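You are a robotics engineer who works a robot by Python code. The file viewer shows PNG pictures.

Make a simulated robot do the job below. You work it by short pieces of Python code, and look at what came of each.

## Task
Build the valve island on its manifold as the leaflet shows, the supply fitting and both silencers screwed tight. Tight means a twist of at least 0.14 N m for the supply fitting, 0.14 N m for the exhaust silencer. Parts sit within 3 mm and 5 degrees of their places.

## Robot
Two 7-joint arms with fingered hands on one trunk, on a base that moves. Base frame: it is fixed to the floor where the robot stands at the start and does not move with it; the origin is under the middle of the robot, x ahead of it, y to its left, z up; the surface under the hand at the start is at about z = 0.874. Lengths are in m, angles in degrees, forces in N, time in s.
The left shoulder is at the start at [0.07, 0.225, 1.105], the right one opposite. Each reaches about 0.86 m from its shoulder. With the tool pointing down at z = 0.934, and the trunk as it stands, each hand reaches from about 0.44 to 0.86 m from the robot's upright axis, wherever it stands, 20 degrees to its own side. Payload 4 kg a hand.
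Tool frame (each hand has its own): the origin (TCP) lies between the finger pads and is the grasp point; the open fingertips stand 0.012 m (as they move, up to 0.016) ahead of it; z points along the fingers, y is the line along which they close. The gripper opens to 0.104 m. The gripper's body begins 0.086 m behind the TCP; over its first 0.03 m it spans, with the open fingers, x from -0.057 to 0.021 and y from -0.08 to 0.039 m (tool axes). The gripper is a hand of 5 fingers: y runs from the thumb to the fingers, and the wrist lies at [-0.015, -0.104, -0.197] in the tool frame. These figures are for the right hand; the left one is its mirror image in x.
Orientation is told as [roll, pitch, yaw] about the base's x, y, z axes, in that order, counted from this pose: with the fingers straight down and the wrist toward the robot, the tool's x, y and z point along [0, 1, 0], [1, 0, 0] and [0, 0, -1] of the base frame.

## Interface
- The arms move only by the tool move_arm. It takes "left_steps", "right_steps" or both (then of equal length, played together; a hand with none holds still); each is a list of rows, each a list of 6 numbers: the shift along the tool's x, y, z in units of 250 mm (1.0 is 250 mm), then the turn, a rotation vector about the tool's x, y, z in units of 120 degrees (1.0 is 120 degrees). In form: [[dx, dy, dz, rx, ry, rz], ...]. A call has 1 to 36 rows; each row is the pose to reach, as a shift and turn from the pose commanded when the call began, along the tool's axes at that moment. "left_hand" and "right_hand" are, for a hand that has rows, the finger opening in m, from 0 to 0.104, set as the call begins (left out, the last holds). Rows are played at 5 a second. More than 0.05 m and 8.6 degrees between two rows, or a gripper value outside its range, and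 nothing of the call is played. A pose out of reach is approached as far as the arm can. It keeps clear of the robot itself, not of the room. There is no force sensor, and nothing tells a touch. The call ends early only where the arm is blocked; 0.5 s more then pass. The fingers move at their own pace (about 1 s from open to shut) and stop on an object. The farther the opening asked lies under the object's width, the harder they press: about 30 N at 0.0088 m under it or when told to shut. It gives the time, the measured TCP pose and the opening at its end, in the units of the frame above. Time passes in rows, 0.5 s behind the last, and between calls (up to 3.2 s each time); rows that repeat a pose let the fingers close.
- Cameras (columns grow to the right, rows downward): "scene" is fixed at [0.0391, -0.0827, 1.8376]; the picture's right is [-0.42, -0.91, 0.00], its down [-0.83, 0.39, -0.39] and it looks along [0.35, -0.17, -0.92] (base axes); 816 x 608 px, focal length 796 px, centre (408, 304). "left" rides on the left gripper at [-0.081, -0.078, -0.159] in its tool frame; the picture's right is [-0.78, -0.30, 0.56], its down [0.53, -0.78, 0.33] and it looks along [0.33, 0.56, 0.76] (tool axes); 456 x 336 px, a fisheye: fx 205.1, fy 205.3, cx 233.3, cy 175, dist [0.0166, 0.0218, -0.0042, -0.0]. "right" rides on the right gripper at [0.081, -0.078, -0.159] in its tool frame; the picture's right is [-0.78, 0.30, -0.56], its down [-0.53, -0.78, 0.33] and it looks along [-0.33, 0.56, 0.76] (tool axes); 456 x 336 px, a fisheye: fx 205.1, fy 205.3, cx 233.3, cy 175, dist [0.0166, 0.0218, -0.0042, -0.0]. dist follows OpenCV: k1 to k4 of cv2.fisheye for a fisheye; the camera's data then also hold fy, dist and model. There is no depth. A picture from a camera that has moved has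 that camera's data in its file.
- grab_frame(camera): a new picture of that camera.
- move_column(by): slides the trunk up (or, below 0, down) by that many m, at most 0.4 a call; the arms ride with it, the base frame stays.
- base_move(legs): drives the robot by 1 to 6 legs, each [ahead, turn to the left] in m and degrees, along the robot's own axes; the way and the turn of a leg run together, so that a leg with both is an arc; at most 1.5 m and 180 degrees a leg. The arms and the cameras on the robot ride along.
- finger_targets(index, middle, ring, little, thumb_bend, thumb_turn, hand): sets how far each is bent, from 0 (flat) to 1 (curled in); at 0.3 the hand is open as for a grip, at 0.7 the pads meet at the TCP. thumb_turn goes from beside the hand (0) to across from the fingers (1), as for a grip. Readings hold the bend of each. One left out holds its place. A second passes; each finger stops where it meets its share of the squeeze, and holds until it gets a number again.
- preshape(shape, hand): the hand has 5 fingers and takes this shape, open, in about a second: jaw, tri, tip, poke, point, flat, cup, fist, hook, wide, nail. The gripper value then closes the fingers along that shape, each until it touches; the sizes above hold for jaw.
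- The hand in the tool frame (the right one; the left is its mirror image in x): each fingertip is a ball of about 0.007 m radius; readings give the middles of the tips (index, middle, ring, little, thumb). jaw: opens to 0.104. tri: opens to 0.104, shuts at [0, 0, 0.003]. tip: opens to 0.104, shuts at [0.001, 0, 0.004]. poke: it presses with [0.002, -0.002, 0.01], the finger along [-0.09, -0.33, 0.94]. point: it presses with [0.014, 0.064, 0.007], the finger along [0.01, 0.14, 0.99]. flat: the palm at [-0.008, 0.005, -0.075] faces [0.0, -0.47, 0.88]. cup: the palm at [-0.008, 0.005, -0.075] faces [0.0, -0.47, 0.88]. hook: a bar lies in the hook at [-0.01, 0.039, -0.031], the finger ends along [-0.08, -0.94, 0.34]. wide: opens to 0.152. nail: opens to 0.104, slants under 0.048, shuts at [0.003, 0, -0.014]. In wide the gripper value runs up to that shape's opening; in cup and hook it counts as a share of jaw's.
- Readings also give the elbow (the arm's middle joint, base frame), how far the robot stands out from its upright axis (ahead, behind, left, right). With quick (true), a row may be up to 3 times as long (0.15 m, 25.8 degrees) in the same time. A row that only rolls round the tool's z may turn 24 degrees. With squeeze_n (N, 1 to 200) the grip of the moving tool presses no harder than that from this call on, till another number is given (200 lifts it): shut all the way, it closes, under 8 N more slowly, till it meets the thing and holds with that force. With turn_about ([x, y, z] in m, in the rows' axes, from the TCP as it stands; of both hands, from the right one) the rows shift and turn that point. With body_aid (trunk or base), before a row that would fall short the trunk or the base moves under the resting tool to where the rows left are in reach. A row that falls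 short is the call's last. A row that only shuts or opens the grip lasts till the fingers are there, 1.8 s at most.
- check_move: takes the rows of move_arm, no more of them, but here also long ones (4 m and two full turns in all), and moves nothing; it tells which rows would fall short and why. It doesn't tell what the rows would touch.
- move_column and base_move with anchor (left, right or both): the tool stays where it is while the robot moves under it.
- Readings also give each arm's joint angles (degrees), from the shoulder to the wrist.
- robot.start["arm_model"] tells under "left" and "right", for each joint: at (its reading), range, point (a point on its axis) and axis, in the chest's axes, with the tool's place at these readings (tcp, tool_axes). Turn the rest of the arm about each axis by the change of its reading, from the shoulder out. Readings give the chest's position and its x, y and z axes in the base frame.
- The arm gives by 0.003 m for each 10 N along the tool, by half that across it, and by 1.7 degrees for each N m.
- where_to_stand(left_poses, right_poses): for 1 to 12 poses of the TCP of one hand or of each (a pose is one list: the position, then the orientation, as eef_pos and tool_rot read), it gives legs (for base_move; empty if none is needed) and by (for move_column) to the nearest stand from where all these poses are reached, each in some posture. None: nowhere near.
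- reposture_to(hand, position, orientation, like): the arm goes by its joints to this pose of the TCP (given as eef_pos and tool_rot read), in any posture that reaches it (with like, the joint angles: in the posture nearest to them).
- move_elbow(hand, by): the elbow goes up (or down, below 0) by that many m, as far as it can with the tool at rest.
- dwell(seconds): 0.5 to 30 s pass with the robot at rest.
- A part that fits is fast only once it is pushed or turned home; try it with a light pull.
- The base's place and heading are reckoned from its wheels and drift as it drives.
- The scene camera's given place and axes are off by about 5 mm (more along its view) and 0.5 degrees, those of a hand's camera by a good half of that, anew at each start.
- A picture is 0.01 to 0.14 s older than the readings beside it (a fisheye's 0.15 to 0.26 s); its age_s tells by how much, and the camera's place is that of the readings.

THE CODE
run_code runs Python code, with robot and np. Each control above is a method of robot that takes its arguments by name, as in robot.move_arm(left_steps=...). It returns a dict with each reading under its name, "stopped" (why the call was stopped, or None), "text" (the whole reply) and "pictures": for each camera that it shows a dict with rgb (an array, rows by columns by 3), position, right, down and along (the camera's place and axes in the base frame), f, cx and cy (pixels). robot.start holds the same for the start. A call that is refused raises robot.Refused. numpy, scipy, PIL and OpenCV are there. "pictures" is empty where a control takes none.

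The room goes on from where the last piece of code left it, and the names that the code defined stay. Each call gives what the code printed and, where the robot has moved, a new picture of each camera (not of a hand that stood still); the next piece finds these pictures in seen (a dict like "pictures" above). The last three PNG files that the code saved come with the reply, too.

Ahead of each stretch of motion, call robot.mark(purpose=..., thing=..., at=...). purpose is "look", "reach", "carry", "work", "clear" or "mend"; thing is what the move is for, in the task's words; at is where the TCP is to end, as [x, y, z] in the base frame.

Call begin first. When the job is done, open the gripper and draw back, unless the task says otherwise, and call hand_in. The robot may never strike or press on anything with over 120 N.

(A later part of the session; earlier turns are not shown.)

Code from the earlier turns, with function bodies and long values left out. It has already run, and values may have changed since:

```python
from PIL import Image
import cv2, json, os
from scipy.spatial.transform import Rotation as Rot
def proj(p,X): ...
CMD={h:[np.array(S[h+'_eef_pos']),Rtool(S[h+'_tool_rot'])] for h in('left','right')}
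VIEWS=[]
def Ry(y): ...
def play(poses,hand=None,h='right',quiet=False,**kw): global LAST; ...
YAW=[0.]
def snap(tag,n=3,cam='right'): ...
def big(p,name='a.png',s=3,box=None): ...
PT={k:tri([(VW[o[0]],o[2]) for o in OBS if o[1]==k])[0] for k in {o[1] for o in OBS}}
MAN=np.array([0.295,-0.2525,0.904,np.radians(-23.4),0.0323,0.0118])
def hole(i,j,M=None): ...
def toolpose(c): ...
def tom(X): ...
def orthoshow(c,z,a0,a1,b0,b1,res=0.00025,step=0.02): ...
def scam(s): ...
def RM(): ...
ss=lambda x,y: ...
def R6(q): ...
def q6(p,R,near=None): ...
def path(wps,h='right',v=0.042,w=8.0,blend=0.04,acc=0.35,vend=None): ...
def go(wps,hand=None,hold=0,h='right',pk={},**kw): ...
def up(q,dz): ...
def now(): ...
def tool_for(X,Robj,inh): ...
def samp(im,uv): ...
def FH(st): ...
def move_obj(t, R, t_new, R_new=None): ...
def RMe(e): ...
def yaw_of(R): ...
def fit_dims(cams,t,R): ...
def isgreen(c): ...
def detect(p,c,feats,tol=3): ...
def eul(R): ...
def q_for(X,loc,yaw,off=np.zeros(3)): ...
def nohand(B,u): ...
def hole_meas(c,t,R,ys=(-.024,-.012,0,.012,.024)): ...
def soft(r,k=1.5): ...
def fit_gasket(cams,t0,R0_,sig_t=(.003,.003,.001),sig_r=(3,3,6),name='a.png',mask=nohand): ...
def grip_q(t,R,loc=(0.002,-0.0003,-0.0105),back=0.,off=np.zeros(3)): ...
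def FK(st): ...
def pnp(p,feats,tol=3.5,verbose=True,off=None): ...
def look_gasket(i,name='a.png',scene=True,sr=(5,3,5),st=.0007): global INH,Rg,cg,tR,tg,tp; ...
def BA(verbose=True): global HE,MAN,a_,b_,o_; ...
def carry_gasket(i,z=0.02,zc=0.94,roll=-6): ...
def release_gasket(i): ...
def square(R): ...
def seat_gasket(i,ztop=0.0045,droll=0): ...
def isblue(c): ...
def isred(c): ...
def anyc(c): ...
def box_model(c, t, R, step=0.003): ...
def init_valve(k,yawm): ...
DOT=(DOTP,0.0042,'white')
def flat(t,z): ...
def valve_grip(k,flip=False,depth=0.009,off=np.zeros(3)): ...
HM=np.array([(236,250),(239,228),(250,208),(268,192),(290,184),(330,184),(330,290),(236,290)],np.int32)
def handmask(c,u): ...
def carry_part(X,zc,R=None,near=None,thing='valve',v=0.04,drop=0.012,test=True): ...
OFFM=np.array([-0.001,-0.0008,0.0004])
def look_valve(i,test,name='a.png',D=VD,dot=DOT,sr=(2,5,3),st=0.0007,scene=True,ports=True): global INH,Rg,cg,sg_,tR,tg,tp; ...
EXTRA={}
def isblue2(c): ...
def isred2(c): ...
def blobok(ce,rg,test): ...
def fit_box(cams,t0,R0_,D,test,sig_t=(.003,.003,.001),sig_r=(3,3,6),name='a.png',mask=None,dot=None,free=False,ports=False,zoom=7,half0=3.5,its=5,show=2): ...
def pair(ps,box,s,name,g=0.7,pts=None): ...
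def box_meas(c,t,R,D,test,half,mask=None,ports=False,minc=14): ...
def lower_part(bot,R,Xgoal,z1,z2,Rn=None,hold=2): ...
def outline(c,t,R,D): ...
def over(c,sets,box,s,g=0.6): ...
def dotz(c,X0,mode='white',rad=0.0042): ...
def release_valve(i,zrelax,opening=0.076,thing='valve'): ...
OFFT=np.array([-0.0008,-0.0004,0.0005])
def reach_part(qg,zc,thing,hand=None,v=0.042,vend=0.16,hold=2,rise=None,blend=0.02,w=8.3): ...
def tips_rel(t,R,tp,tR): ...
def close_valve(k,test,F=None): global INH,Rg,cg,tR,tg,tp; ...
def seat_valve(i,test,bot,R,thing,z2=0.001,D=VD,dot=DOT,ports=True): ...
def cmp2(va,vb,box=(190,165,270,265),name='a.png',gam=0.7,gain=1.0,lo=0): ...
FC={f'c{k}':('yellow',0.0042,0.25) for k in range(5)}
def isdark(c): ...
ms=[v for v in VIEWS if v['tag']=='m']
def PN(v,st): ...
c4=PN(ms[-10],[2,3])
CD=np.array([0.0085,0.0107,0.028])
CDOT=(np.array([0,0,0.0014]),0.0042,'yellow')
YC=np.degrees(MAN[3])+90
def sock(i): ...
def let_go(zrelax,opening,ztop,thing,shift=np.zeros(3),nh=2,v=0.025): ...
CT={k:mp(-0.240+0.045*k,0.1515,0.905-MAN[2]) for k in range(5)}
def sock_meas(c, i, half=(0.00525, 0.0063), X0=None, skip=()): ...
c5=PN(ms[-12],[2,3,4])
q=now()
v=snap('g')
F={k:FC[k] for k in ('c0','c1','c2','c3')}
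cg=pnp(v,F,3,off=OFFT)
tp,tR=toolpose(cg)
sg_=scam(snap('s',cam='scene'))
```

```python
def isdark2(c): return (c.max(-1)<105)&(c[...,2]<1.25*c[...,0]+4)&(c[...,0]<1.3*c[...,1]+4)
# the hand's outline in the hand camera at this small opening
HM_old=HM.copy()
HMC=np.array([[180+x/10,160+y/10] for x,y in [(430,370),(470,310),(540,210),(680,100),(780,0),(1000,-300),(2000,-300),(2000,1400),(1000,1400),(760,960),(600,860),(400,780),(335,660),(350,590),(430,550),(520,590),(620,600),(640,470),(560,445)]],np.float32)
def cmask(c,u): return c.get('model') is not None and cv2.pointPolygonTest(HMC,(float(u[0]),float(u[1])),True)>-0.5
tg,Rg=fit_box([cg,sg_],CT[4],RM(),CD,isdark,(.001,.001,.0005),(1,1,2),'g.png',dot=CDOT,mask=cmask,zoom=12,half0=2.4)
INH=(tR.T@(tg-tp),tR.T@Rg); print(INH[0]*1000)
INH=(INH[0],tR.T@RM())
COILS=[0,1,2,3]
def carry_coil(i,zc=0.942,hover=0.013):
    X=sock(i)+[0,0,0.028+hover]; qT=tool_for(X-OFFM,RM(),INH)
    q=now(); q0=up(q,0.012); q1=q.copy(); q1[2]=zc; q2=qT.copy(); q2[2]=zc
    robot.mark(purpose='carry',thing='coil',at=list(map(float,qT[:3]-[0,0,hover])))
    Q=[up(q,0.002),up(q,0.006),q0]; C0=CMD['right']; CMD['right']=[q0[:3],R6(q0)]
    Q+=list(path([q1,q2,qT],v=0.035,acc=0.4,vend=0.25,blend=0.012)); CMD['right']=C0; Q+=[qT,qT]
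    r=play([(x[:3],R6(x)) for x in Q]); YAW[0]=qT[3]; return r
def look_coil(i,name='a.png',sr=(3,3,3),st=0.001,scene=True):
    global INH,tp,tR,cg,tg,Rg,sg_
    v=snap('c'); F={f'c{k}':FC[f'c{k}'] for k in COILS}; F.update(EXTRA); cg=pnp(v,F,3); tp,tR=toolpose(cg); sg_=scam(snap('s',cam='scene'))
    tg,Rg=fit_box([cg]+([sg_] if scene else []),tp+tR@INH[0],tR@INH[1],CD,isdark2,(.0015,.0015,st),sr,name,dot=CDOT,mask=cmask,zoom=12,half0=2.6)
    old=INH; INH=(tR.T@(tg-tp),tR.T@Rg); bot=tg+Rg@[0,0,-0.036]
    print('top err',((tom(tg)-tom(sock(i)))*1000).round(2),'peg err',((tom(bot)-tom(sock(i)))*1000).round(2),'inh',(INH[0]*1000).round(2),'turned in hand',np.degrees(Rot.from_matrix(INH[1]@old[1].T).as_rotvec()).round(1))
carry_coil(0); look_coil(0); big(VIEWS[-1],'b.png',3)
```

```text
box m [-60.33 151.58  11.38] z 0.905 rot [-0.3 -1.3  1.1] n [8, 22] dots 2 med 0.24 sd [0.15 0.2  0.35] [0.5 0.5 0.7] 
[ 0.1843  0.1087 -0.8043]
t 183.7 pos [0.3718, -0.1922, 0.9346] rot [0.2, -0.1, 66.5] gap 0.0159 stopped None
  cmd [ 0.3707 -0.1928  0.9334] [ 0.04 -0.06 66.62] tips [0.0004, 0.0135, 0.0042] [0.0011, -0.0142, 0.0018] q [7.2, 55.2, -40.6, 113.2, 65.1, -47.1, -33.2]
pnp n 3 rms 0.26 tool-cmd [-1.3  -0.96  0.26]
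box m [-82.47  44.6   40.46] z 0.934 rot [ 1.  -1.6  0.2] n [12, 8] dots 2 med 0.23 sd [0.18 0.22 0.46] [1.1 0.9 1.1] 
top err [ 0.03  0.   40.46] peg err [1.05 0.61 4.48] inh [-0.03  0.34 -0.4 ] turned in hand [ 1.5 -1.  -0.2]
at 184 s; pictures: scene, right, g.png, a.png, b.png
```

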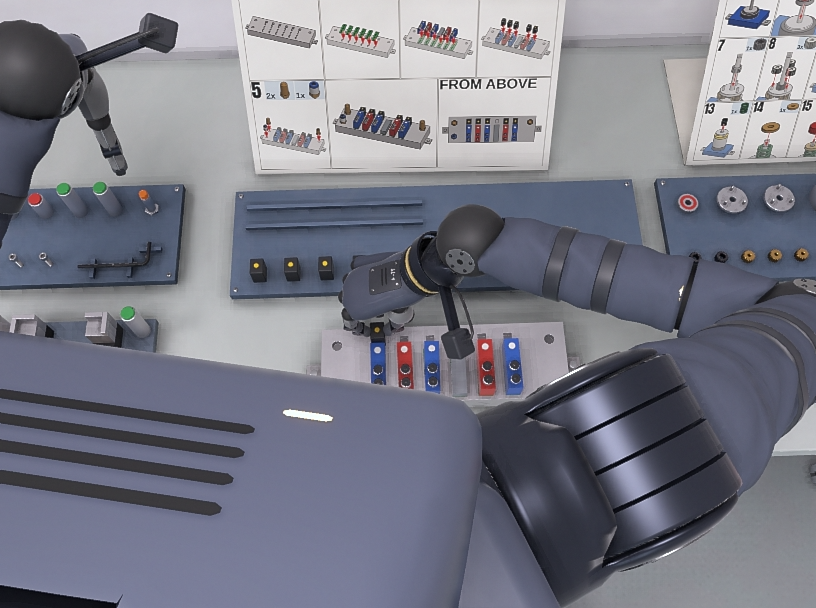

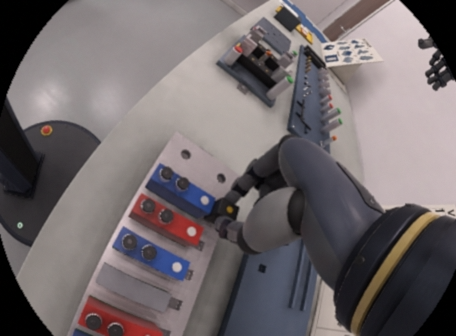

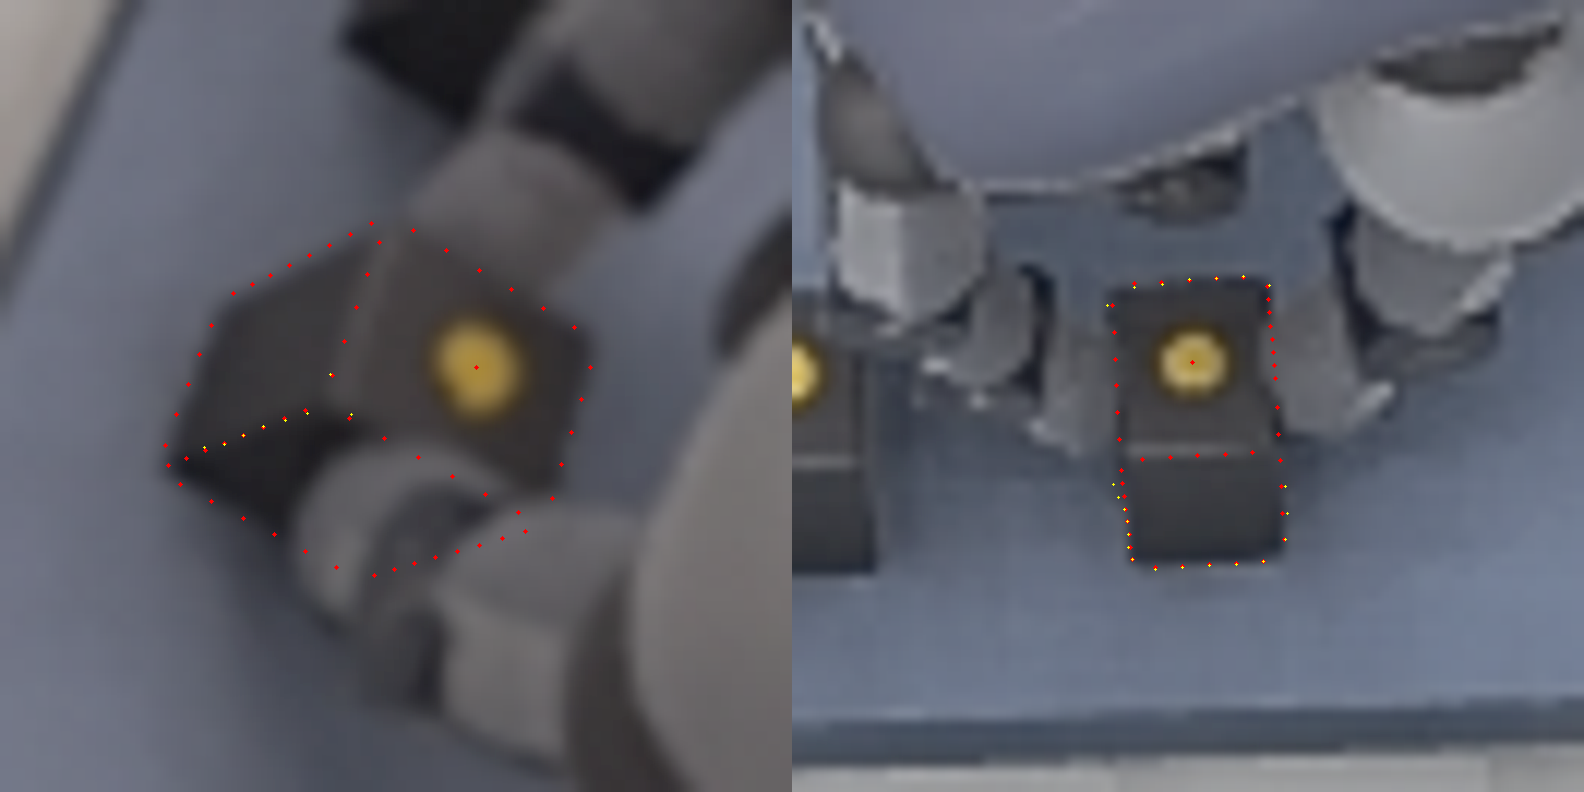

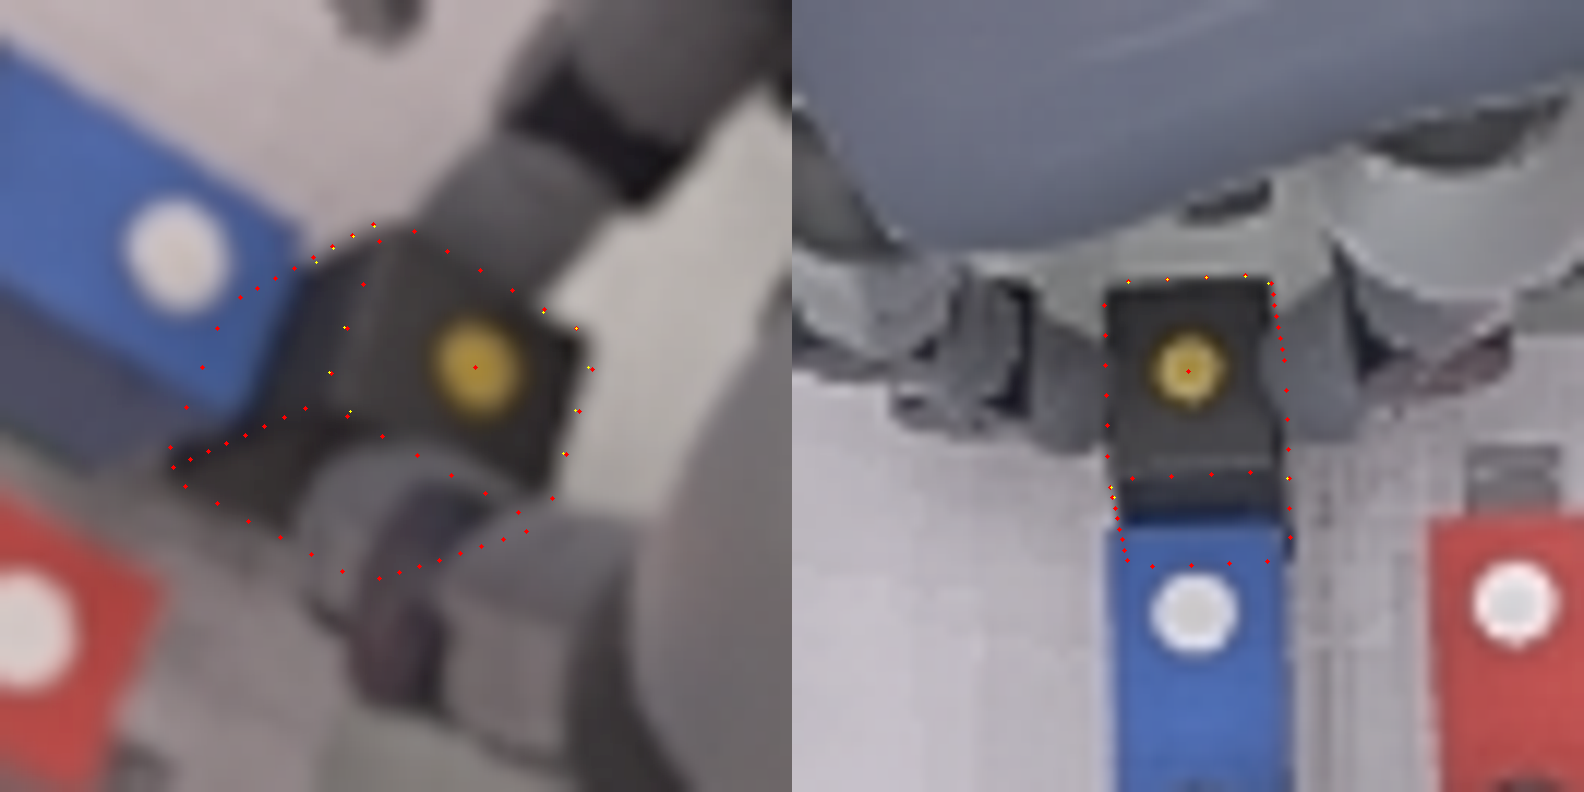

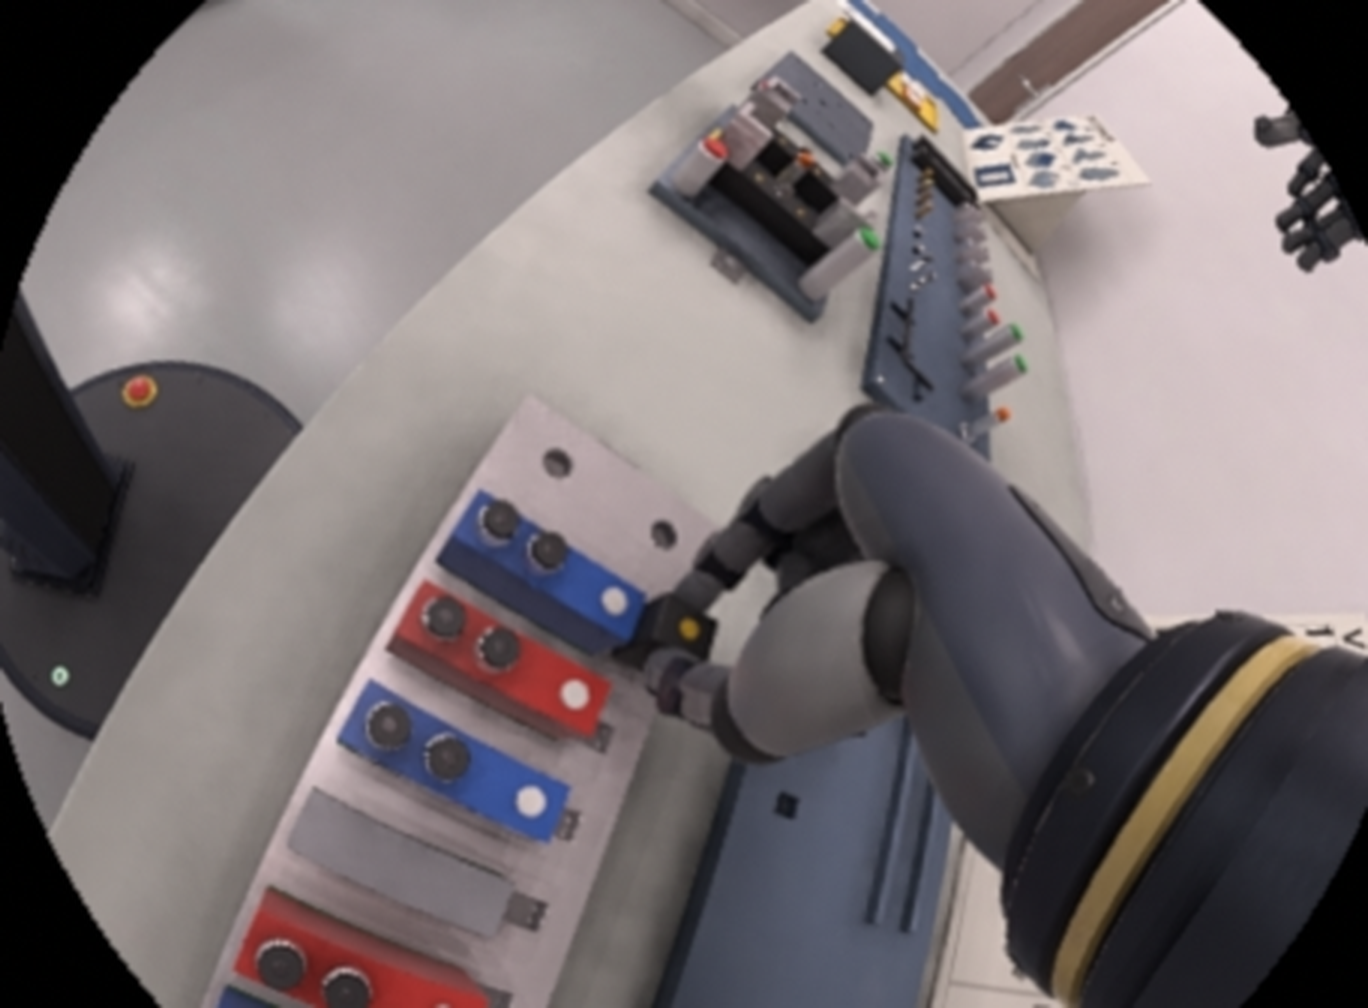

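```python
def feed_coil(i,R,ztop2,n=5,dxy=(0,0)):
    Xg=sock(i)+RM()@[dxy[0],dxy[1],0]; z0=tom(tg)[2]
    qa=move_obj(tg,R,Xg+[0,0,max(z0-0.002,ztop2)],RM()); qb=move_obj(tg,R,Xg+[0,0,ztop2],RM())
    Q=[qa]+[qa+(qb-qa)*(k+1)/n for k in range(n)]+[qb]
    r=play([(x[:3],R6(x)) for x in Q]); YAW[0]=qb[3]; return r
feed_coil(0,RMe([0.2,-1.4,0.3]),0.033,n=4); look_coil(0)
```

```text
t 185.2 pos [0.3709, -0.1934, 0.9264] rot [0.1, -1.5, 66.5] gap 0.016 stopped None
  cmd [ 0.3707 -0.1928  0.9259] [ 0.25 -1.46 66.31] tips [0.0004, 0.0135, 0.0042] [0.0012, -0.015, 0.0012] q [6.3, 55.1, -40.6, 111.8, 66.9, -44.6, -36.0]
pnp n 3 rms 0.26 tool-cmd [-1.02 -0.65  0.31]
box m [-82.66  44.19  33.34] z 0.9269 rot [-0.4  1.7 -0.3] n [12, 0] dots 2 med 0.4 sd [0.23 0.25 0.5 ] [1.5 1.5 1.4] 
top err [-0.16 -0.41 33.34] peg err [-1.26 -0.66 -2.64] inh [ 0.51  0.11 -0.67] turned in hand [-2.   1.4  0.6]
at 185 s; pictures: scene, right, a.png
```

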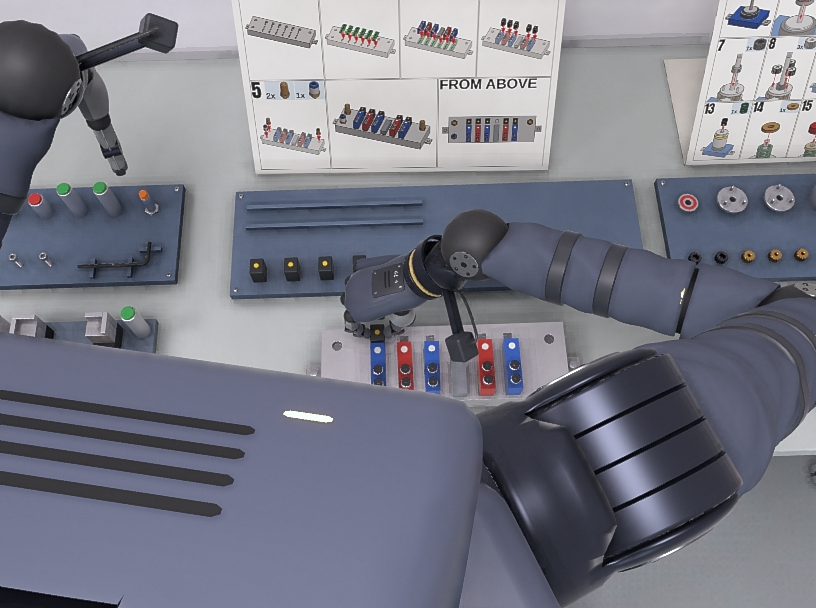

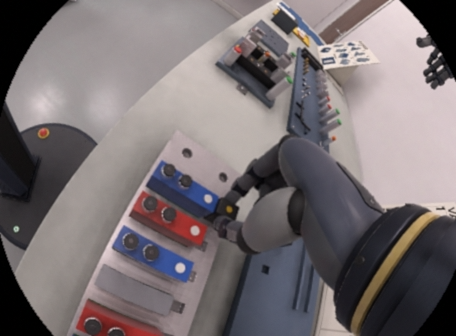

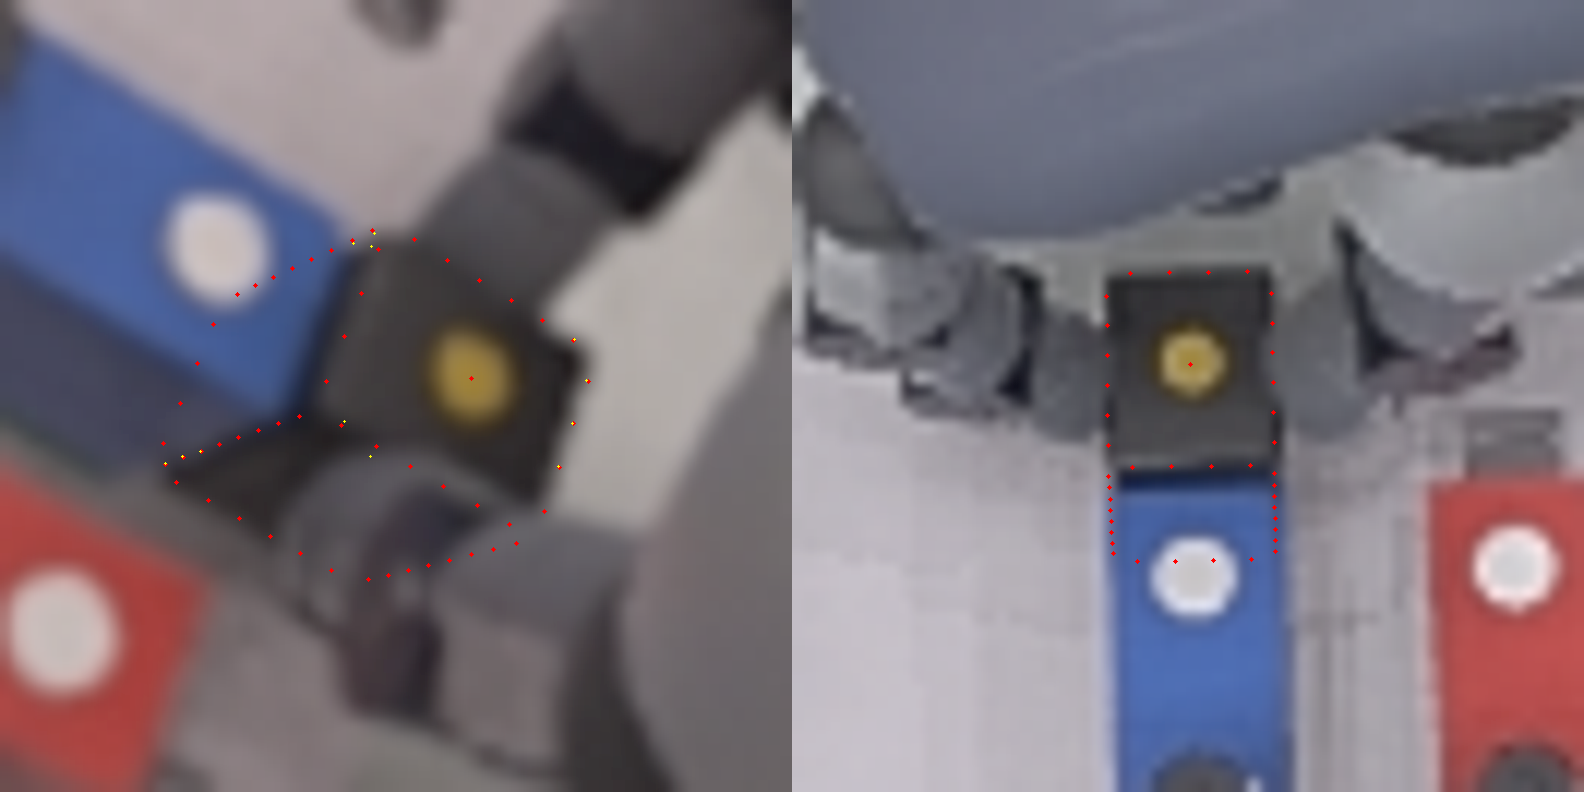

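```python
q=now(); qb=up(q,-0.008); qb[:3]+=RM()@[0.0001,0.0002,0]
robot.mark(purpose='work',thing='coil',at=list(map(float,qb[:3])))
Q=[q+(qb-q)*(k+1)/5 for k in range(5)]+[qb]
r=play([(x[:3],R6(x)) for x in Q]); look_coil(0); print(tp)
```

```text
t 186.5 pos [0.3721, -0.1934, 0.9202] rot [0.1, -1.6, 66.5] gap 0.0162 stopped None
  cmd [ 0.3708 -0.193   0.9179] [ 0.25 -1.46 66.31] tips [0.0004, 0.0135, 0.0042] [0.0004, -0.0141, 0.0018] q [6.3, 54.5, -40.9, 110.7, 66.9, -44.1, -36.9]
pnp n 3 rms 0.23 tool-cmd [-0.05 -0.39  1.09]
box m [-82.97  45.05  27.23] z 0.9208 rot [-2.7 -1.7 -2.2] n [16, 1] dots 2 med 0.53 sd [0.22 0.26 0.49] [1.3 0.7 1.1] 
top err [-0.47  0.45 27.23] peg err [ 0.55 -1.3  -8.71] inh [ 0.64 -0.08 -1.78] turned in hand [3.5 2.4 1.8]
[ 0.3708 -0.1933  0.919 ]
at 187 s; pictures: scene, right, a.png
```

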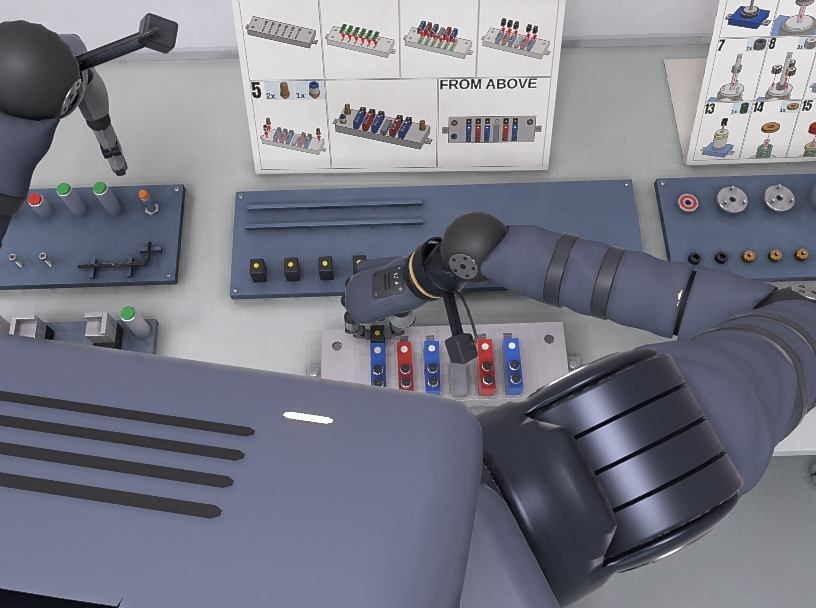

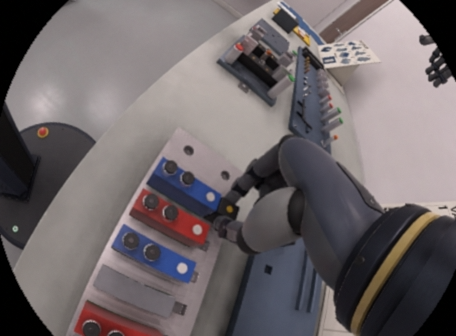

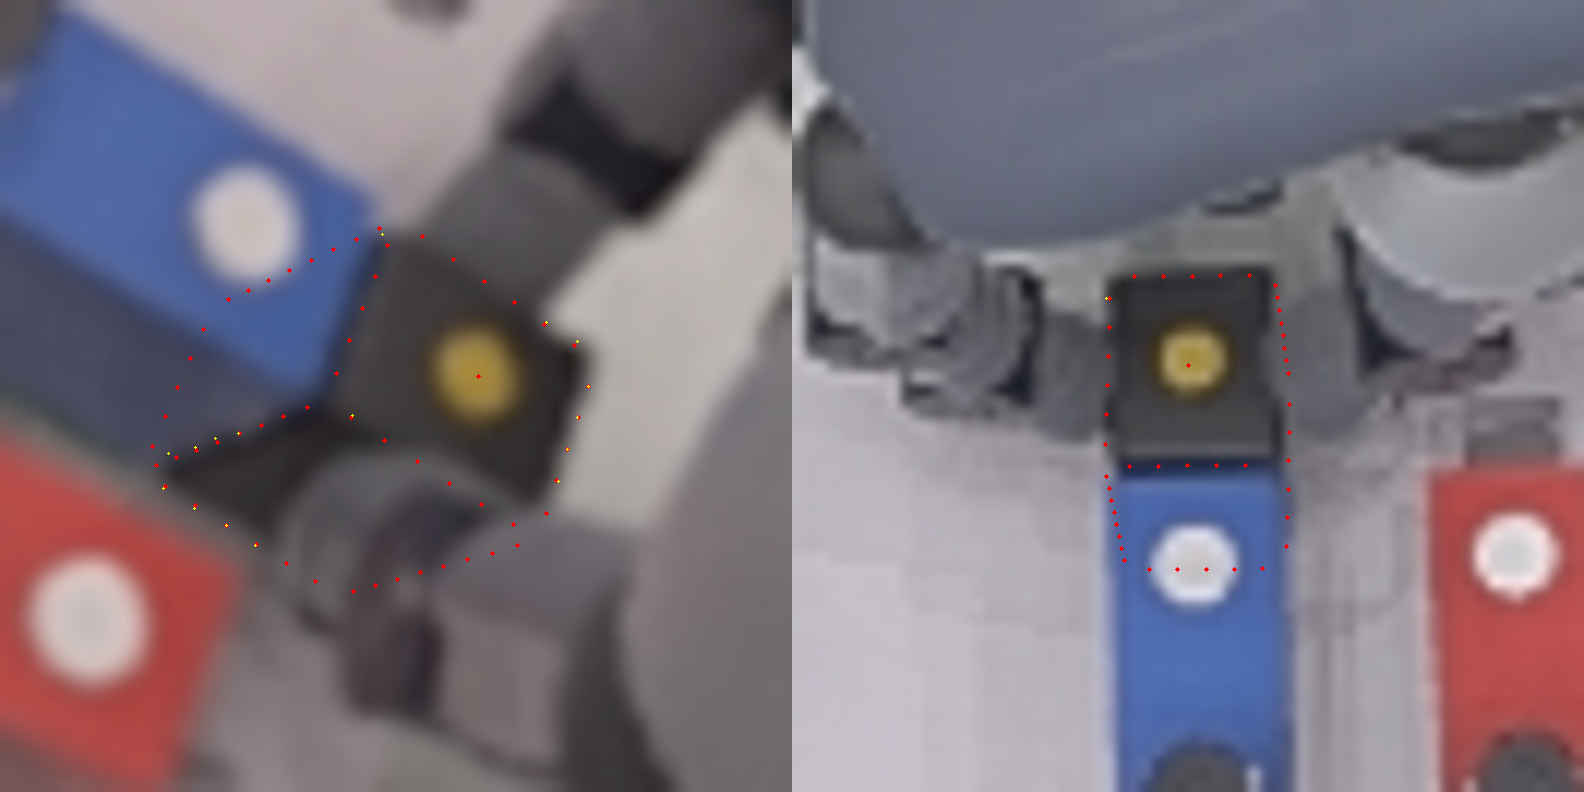

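```python
q=now(); qb=up(q,-0.003)
r=play([(x[:3],R6(x)) for x in [(q+qb)/2,qb,qb]]); look_coil(0); print(tp)
print(dotz(cg,sock(0)+[0,0,0.029],'yellow'),dotz(sg_,sock(0)+[0,0,0.029],'yellow'))
```

```text
t 187.2 pos [0.3715, -0.1916, 0.9195] rot [0.1, -1.7, 66.4] gap 0.0167 stopped None
  cmd [ 0.3708 -0.193   0.9149] [ 0.25 -1.46 66.31] tips [0.0018, 0.014, 0.0028] [0.0004, -0.0141, 0.0018] q [6.2, 54.5, -40.9, 110.5, 67.1, -43.8, -37.1]
pnp n 3 rms 0.33 tool-cmd [-0.5  -0.75  5.02]
box m [-82.67  45.22  28.  ] z 0.9216 rot [-1.9 -2.3 -0.8] n [12, 1] dots 2 med 0.42 sd [0.21 0.25 0.47] [1.8 0.7 1.3] 
top err [-0.17  0.62 28.  ] peg err [ 1.27 -0.62 -7.95] inh [ 0.21  0.14 -1.61] turned in hand [ 0.8 -0.8 -1.4]
[ 0.3703 -0.1937  0.92  ]
(np.float64(1.01), array([-0.13, -0.31])) (np.float64(2.45), array([ 0.07, -0.01]))
at 187 s; pictures: scene, a.png
```

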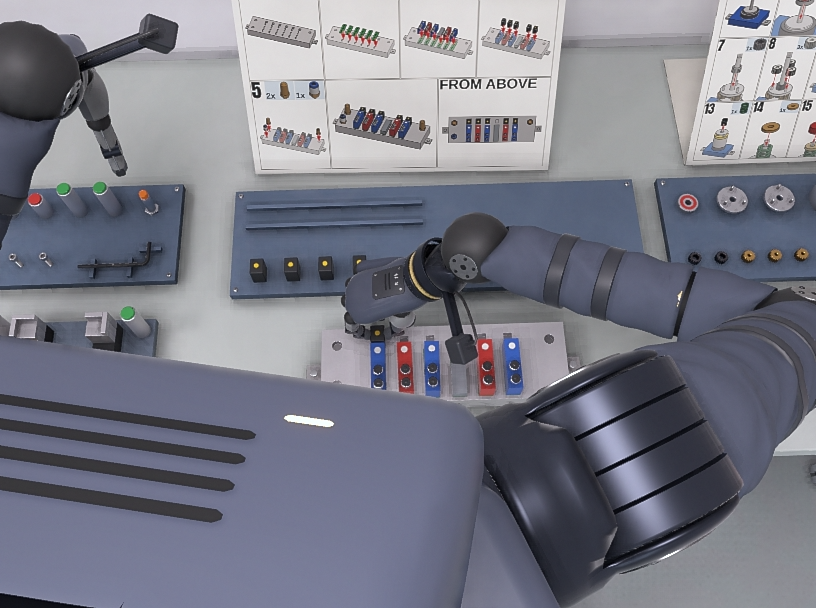

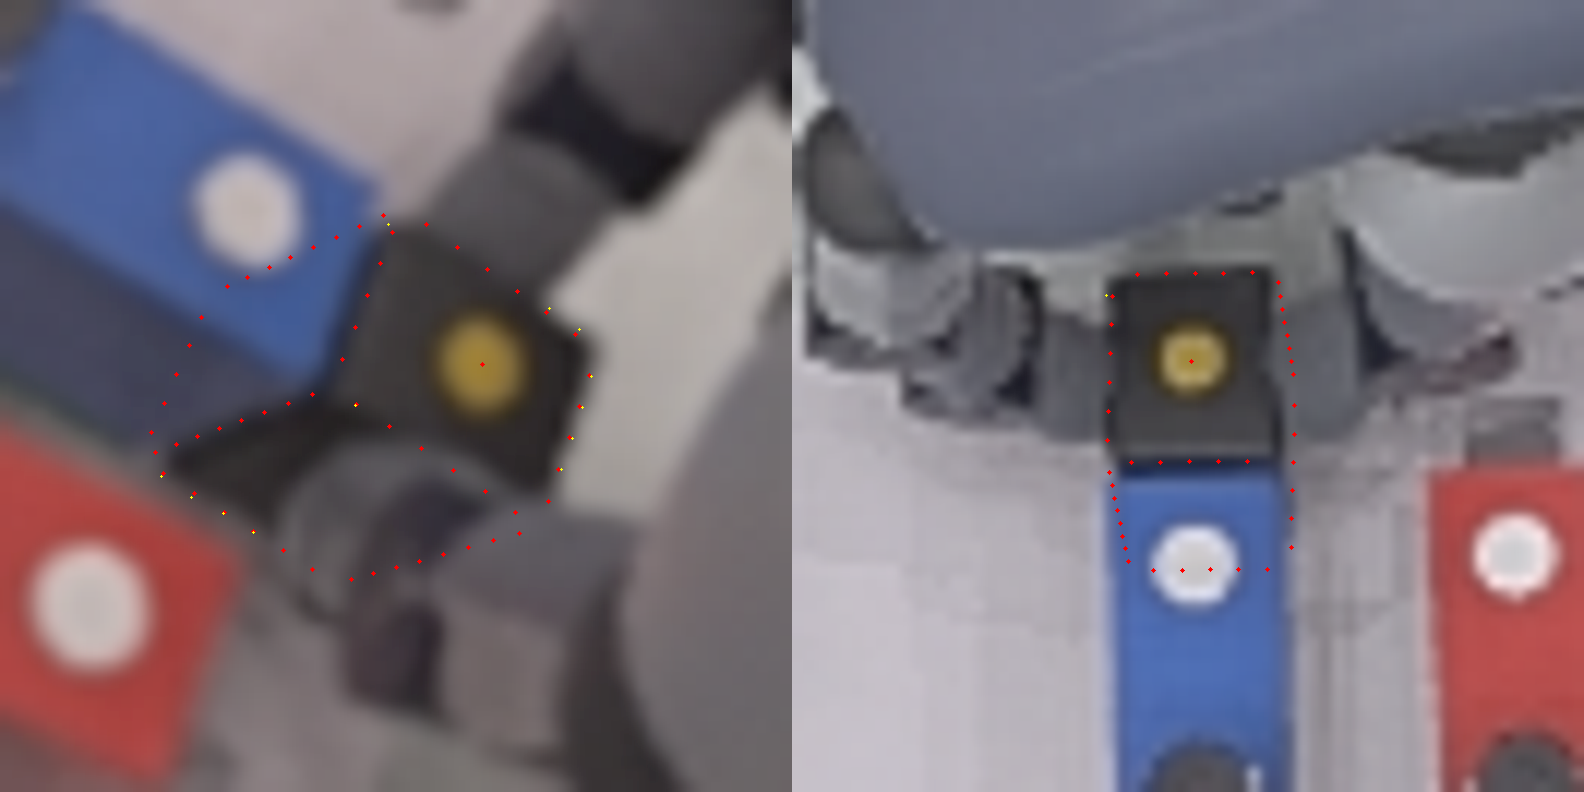

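```python
SOCKB=0.0449; TIPM=np.array([0.0004,-0.0005,0.003])
def coil_grip(k,depth=0.0042,lean=5.0):
    R=Rot.from_rotvec(RM()[:,1]*np.radians(lean)).as_matrix()@Ry(YC)
    return q6(CT[k]-[0,0,depth]-R@TIPM-np.array([-0.0012,-0.0006,0.0006]),R,near=YC)
def fetch_coil(k,zc=0.94):
    global cg,tp,tR,sg_,tg,Rg,INH
    qg=coil_grip(k); q1=qg.copy(); q1[2]=0.93
    robot.mark(purpose='reach',thing='coil',at=list(map(float,qg[:3])))
    go([q1,qg],hand=0.027,hold=2,pk=dict(v=0.035,w=8.3,acc=0.4,vend=0.14,blend=0.012))
    v=snap('pre'); F={f'c{j}':FC[f'c{j}'] for j in COILS if j!=k-1}; F.update(EXTRA); cg=pnp(v,F,3,off=OFFT); tp,tR=toolpose(cg)
    print(tips_rel(CT[k],RM(),tp,tR))
def close_coil(k):
    global cg,tp,tR,sg_,tg,Rg,INH
    r=play([tuple(CMD['right'])],hand=0.0,squeeze_n=12); COILS.remove(k)
    v=snap('g'); F={f'c{j}':FC[f'c{j}'] for j in COILS if j!=k-1}; F.update(EXTRA); cg=pnp(v,F,3,off=OFFT); tp,tR=toolpose(cg); sg_=scam(snap('s',cam='scene'))
    tg,Rg=fit_box([cg,sg_],CT[k],RM(),CD,isdark,(.001,.001,.0005),(1,1,2),'g.png',dot=CDOT,mask=cmask,zoom=12,half0=2.4)
    INH=(tR.T@(tg-tp),tR.T@Rg); print(INH[0]*1000,tips_rel(tg,Rg,tp,tR)); return r
let_go(0.9198,0.025,0.942,'coil')
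fetch_coil(3); big(VIEWS[-1],'b.png',3); big(snap('s',cam='scene'),'c.png',6,(240,190,510,400))
```

```text
t 188.5 pos [0.3717, -0.1944, 0.9429] rot [0.1, -1.5, 66.5] gap 0.0244 stopped None
  cmd [ 0.3708 -0.193   0.942 ] [ 0.25 -1.46 66.31] tips [0.0002, 0.0189, 0.0046] [0.0, -0.0203, 0.0021] q [6.8, 56.5, -39.8, 114.2, 67.1, -45.8, -34.0]
t 190.8 pos [0.4779, -0.216, 0.9042] rot [-0.1, -4.7, 66.6] gap 0.0254 stopped None
  cmd [ 0.4782 -0.2146  0.9032] [ 0.   -5.   66.58] tips [-0.0004, 0.0215, 0.004] [-0.0003, -0.0222, 0.0027] q [19.3, 44.5, -40.0, 86.8, 82.3, -49.7, -57.6]
pnp n 6 rms 0.35 tool-cmd [-2.07 -1.    0.68]
[[-21.3   0.1  -3.3]
 [ 22.4   0.2  -5.6]]
at 191 s; pictures: scene, right, b.png, c.png
```

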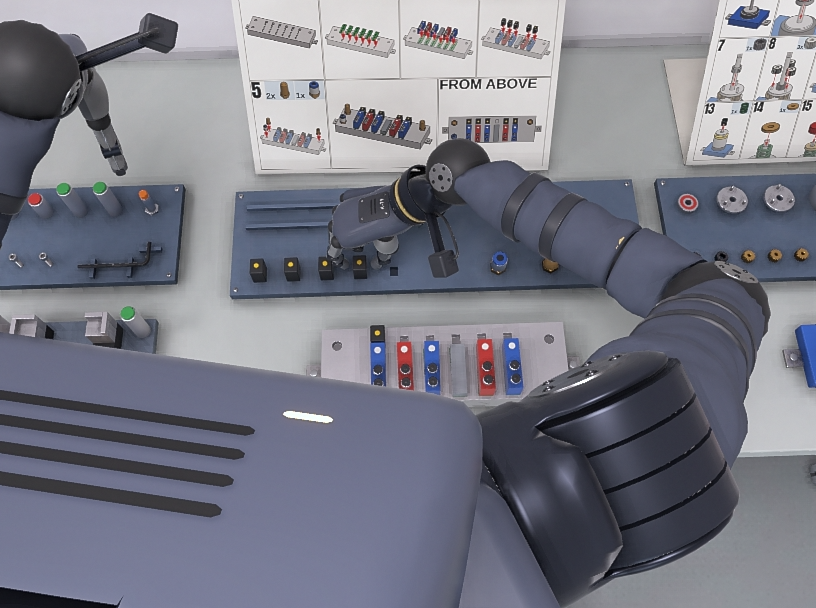

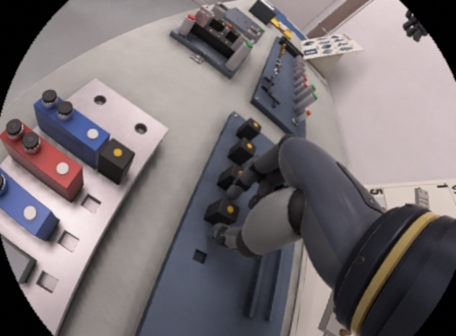

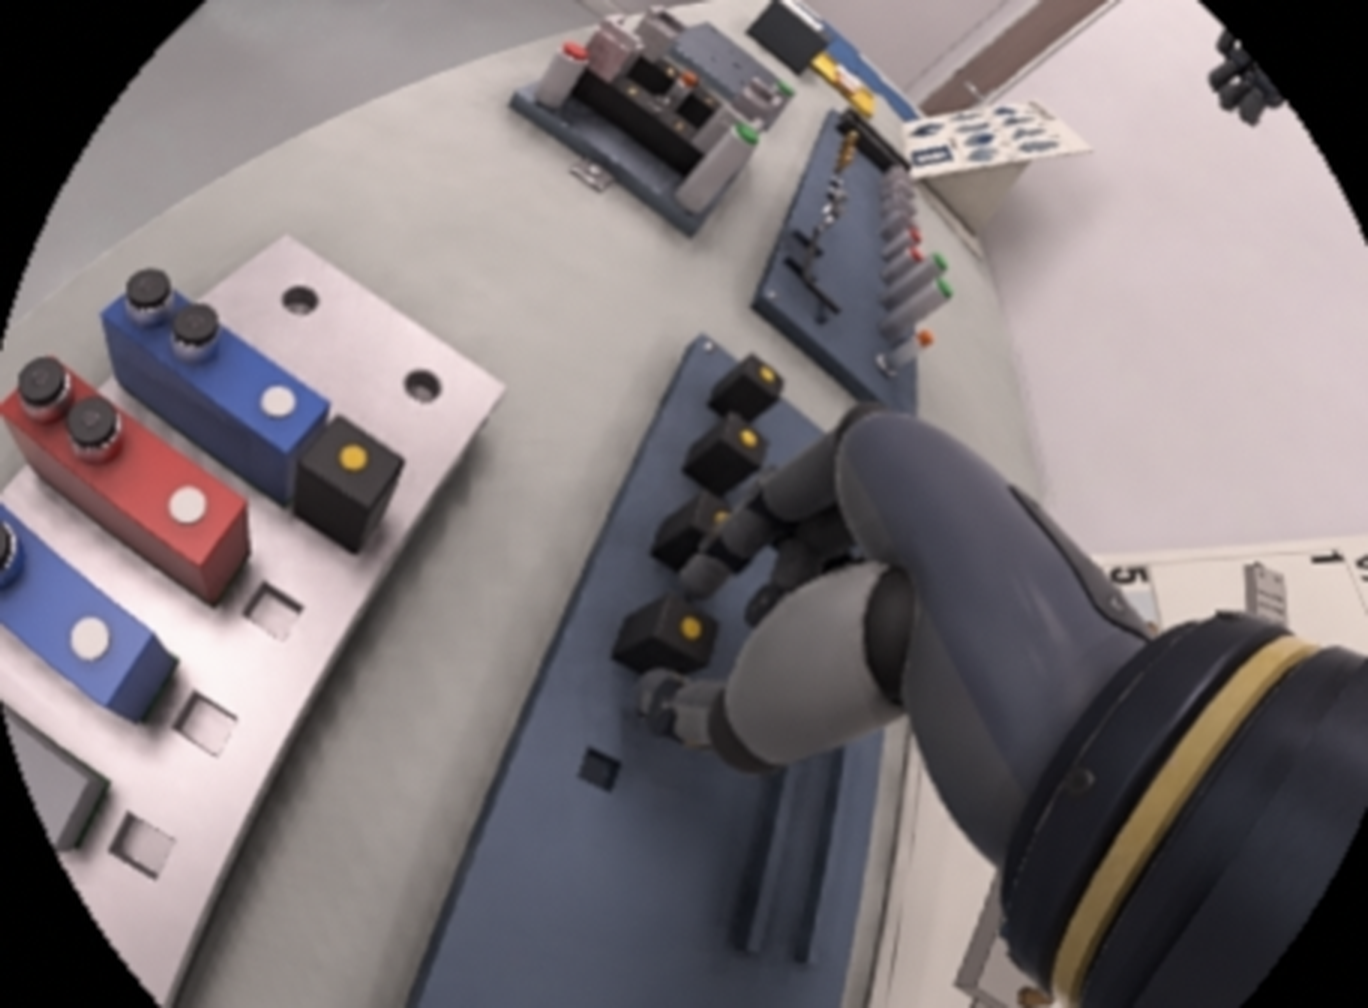

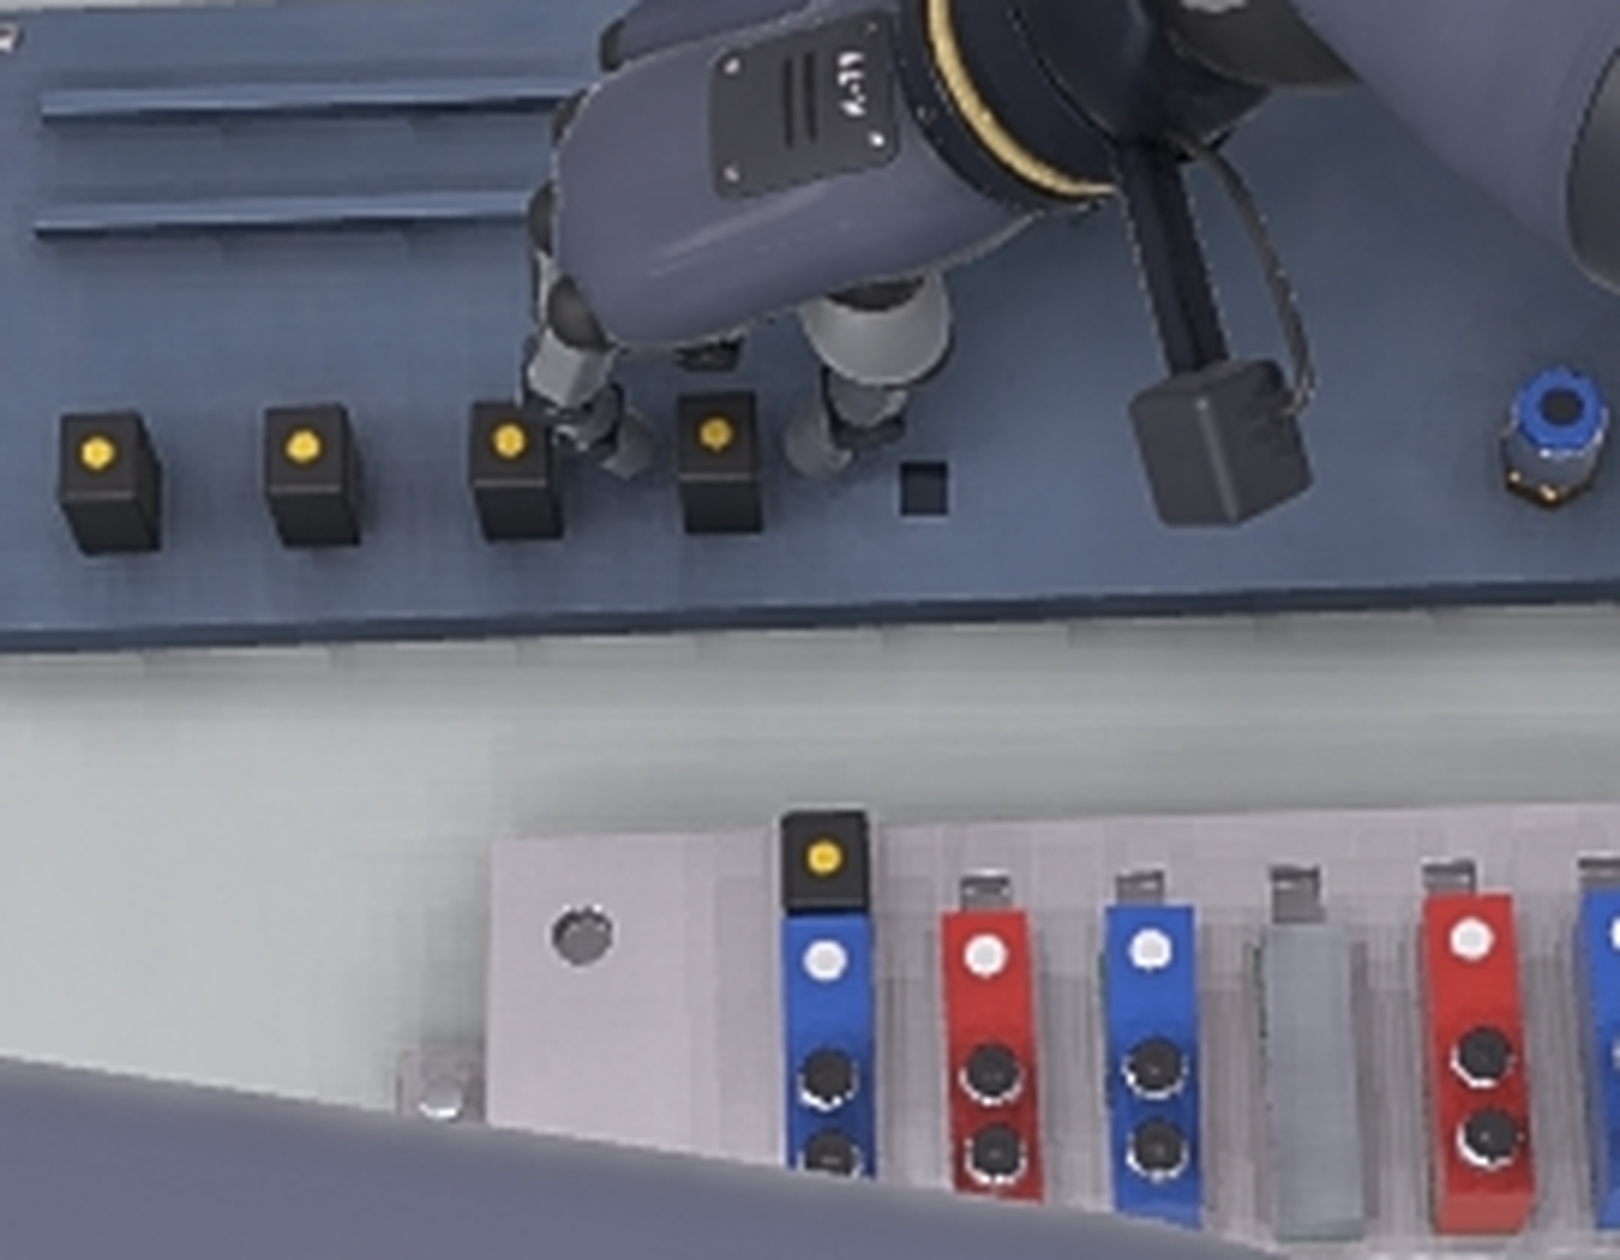

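```python
r=close_coil(3)
t_,R_=fit_box([cg,sg_],sock(0)+[0,0,0.028],RM(),CD,isdark2,(.002,.002,.002),(2,2,2),None,dot=CDOT,mask=cmask,zoom=12,half0=2.4)
if 0.013<r['right_finger_gap']<0.019:
    carry_coil(1); look_coil(1); cmp2([v for v in VIEWS if v['tag']=='g'][-1],VIEWS[-1],(190,175,270,245),'c.png',gam=0.8,gain=1.8)
```

```text
t 192.1 pos [0.4781, -0.216, 0.9043] rot [-0.1, -4.7, 66.6] gap 0.0125 stopped None
  cmd [ 0.4782 -0.2146  0.9032] [ 0.   -5.   66.58] tips [0.0006, 0.0125, 0.005] [-0.0002, -0.0143, 0.0023] q [19.3, 44.5, -40.0, 86.8, 82.3, -49.7, -57.6]
pnp n 5 rms 0.39 tool-cmd [-1.84 -1.29  0.43]
box m [-104.69  151.4    11.53] z 0.9051 rot [-0.3 -0.3  2.3] n [9, 20] dots 2 med 0.25 sd [0.16 0.19 0.33] [0.5 0.6 0.7] 
[ 0.1786  0.4601 -1.4067] [[-12.6   0.1  -5.3]
 [ 14.4  -0.1  -5. ]]
box m [-82.75  44.98  29.28] z 0.9229 rot [ 0.1 -1.5  0.1] n [27, 20] dots 2 med 0.25 sd [0.11 0.1  0.22] [0.5 0.3 0.5]
at 192 s; pictures: scene, right, g.png
```

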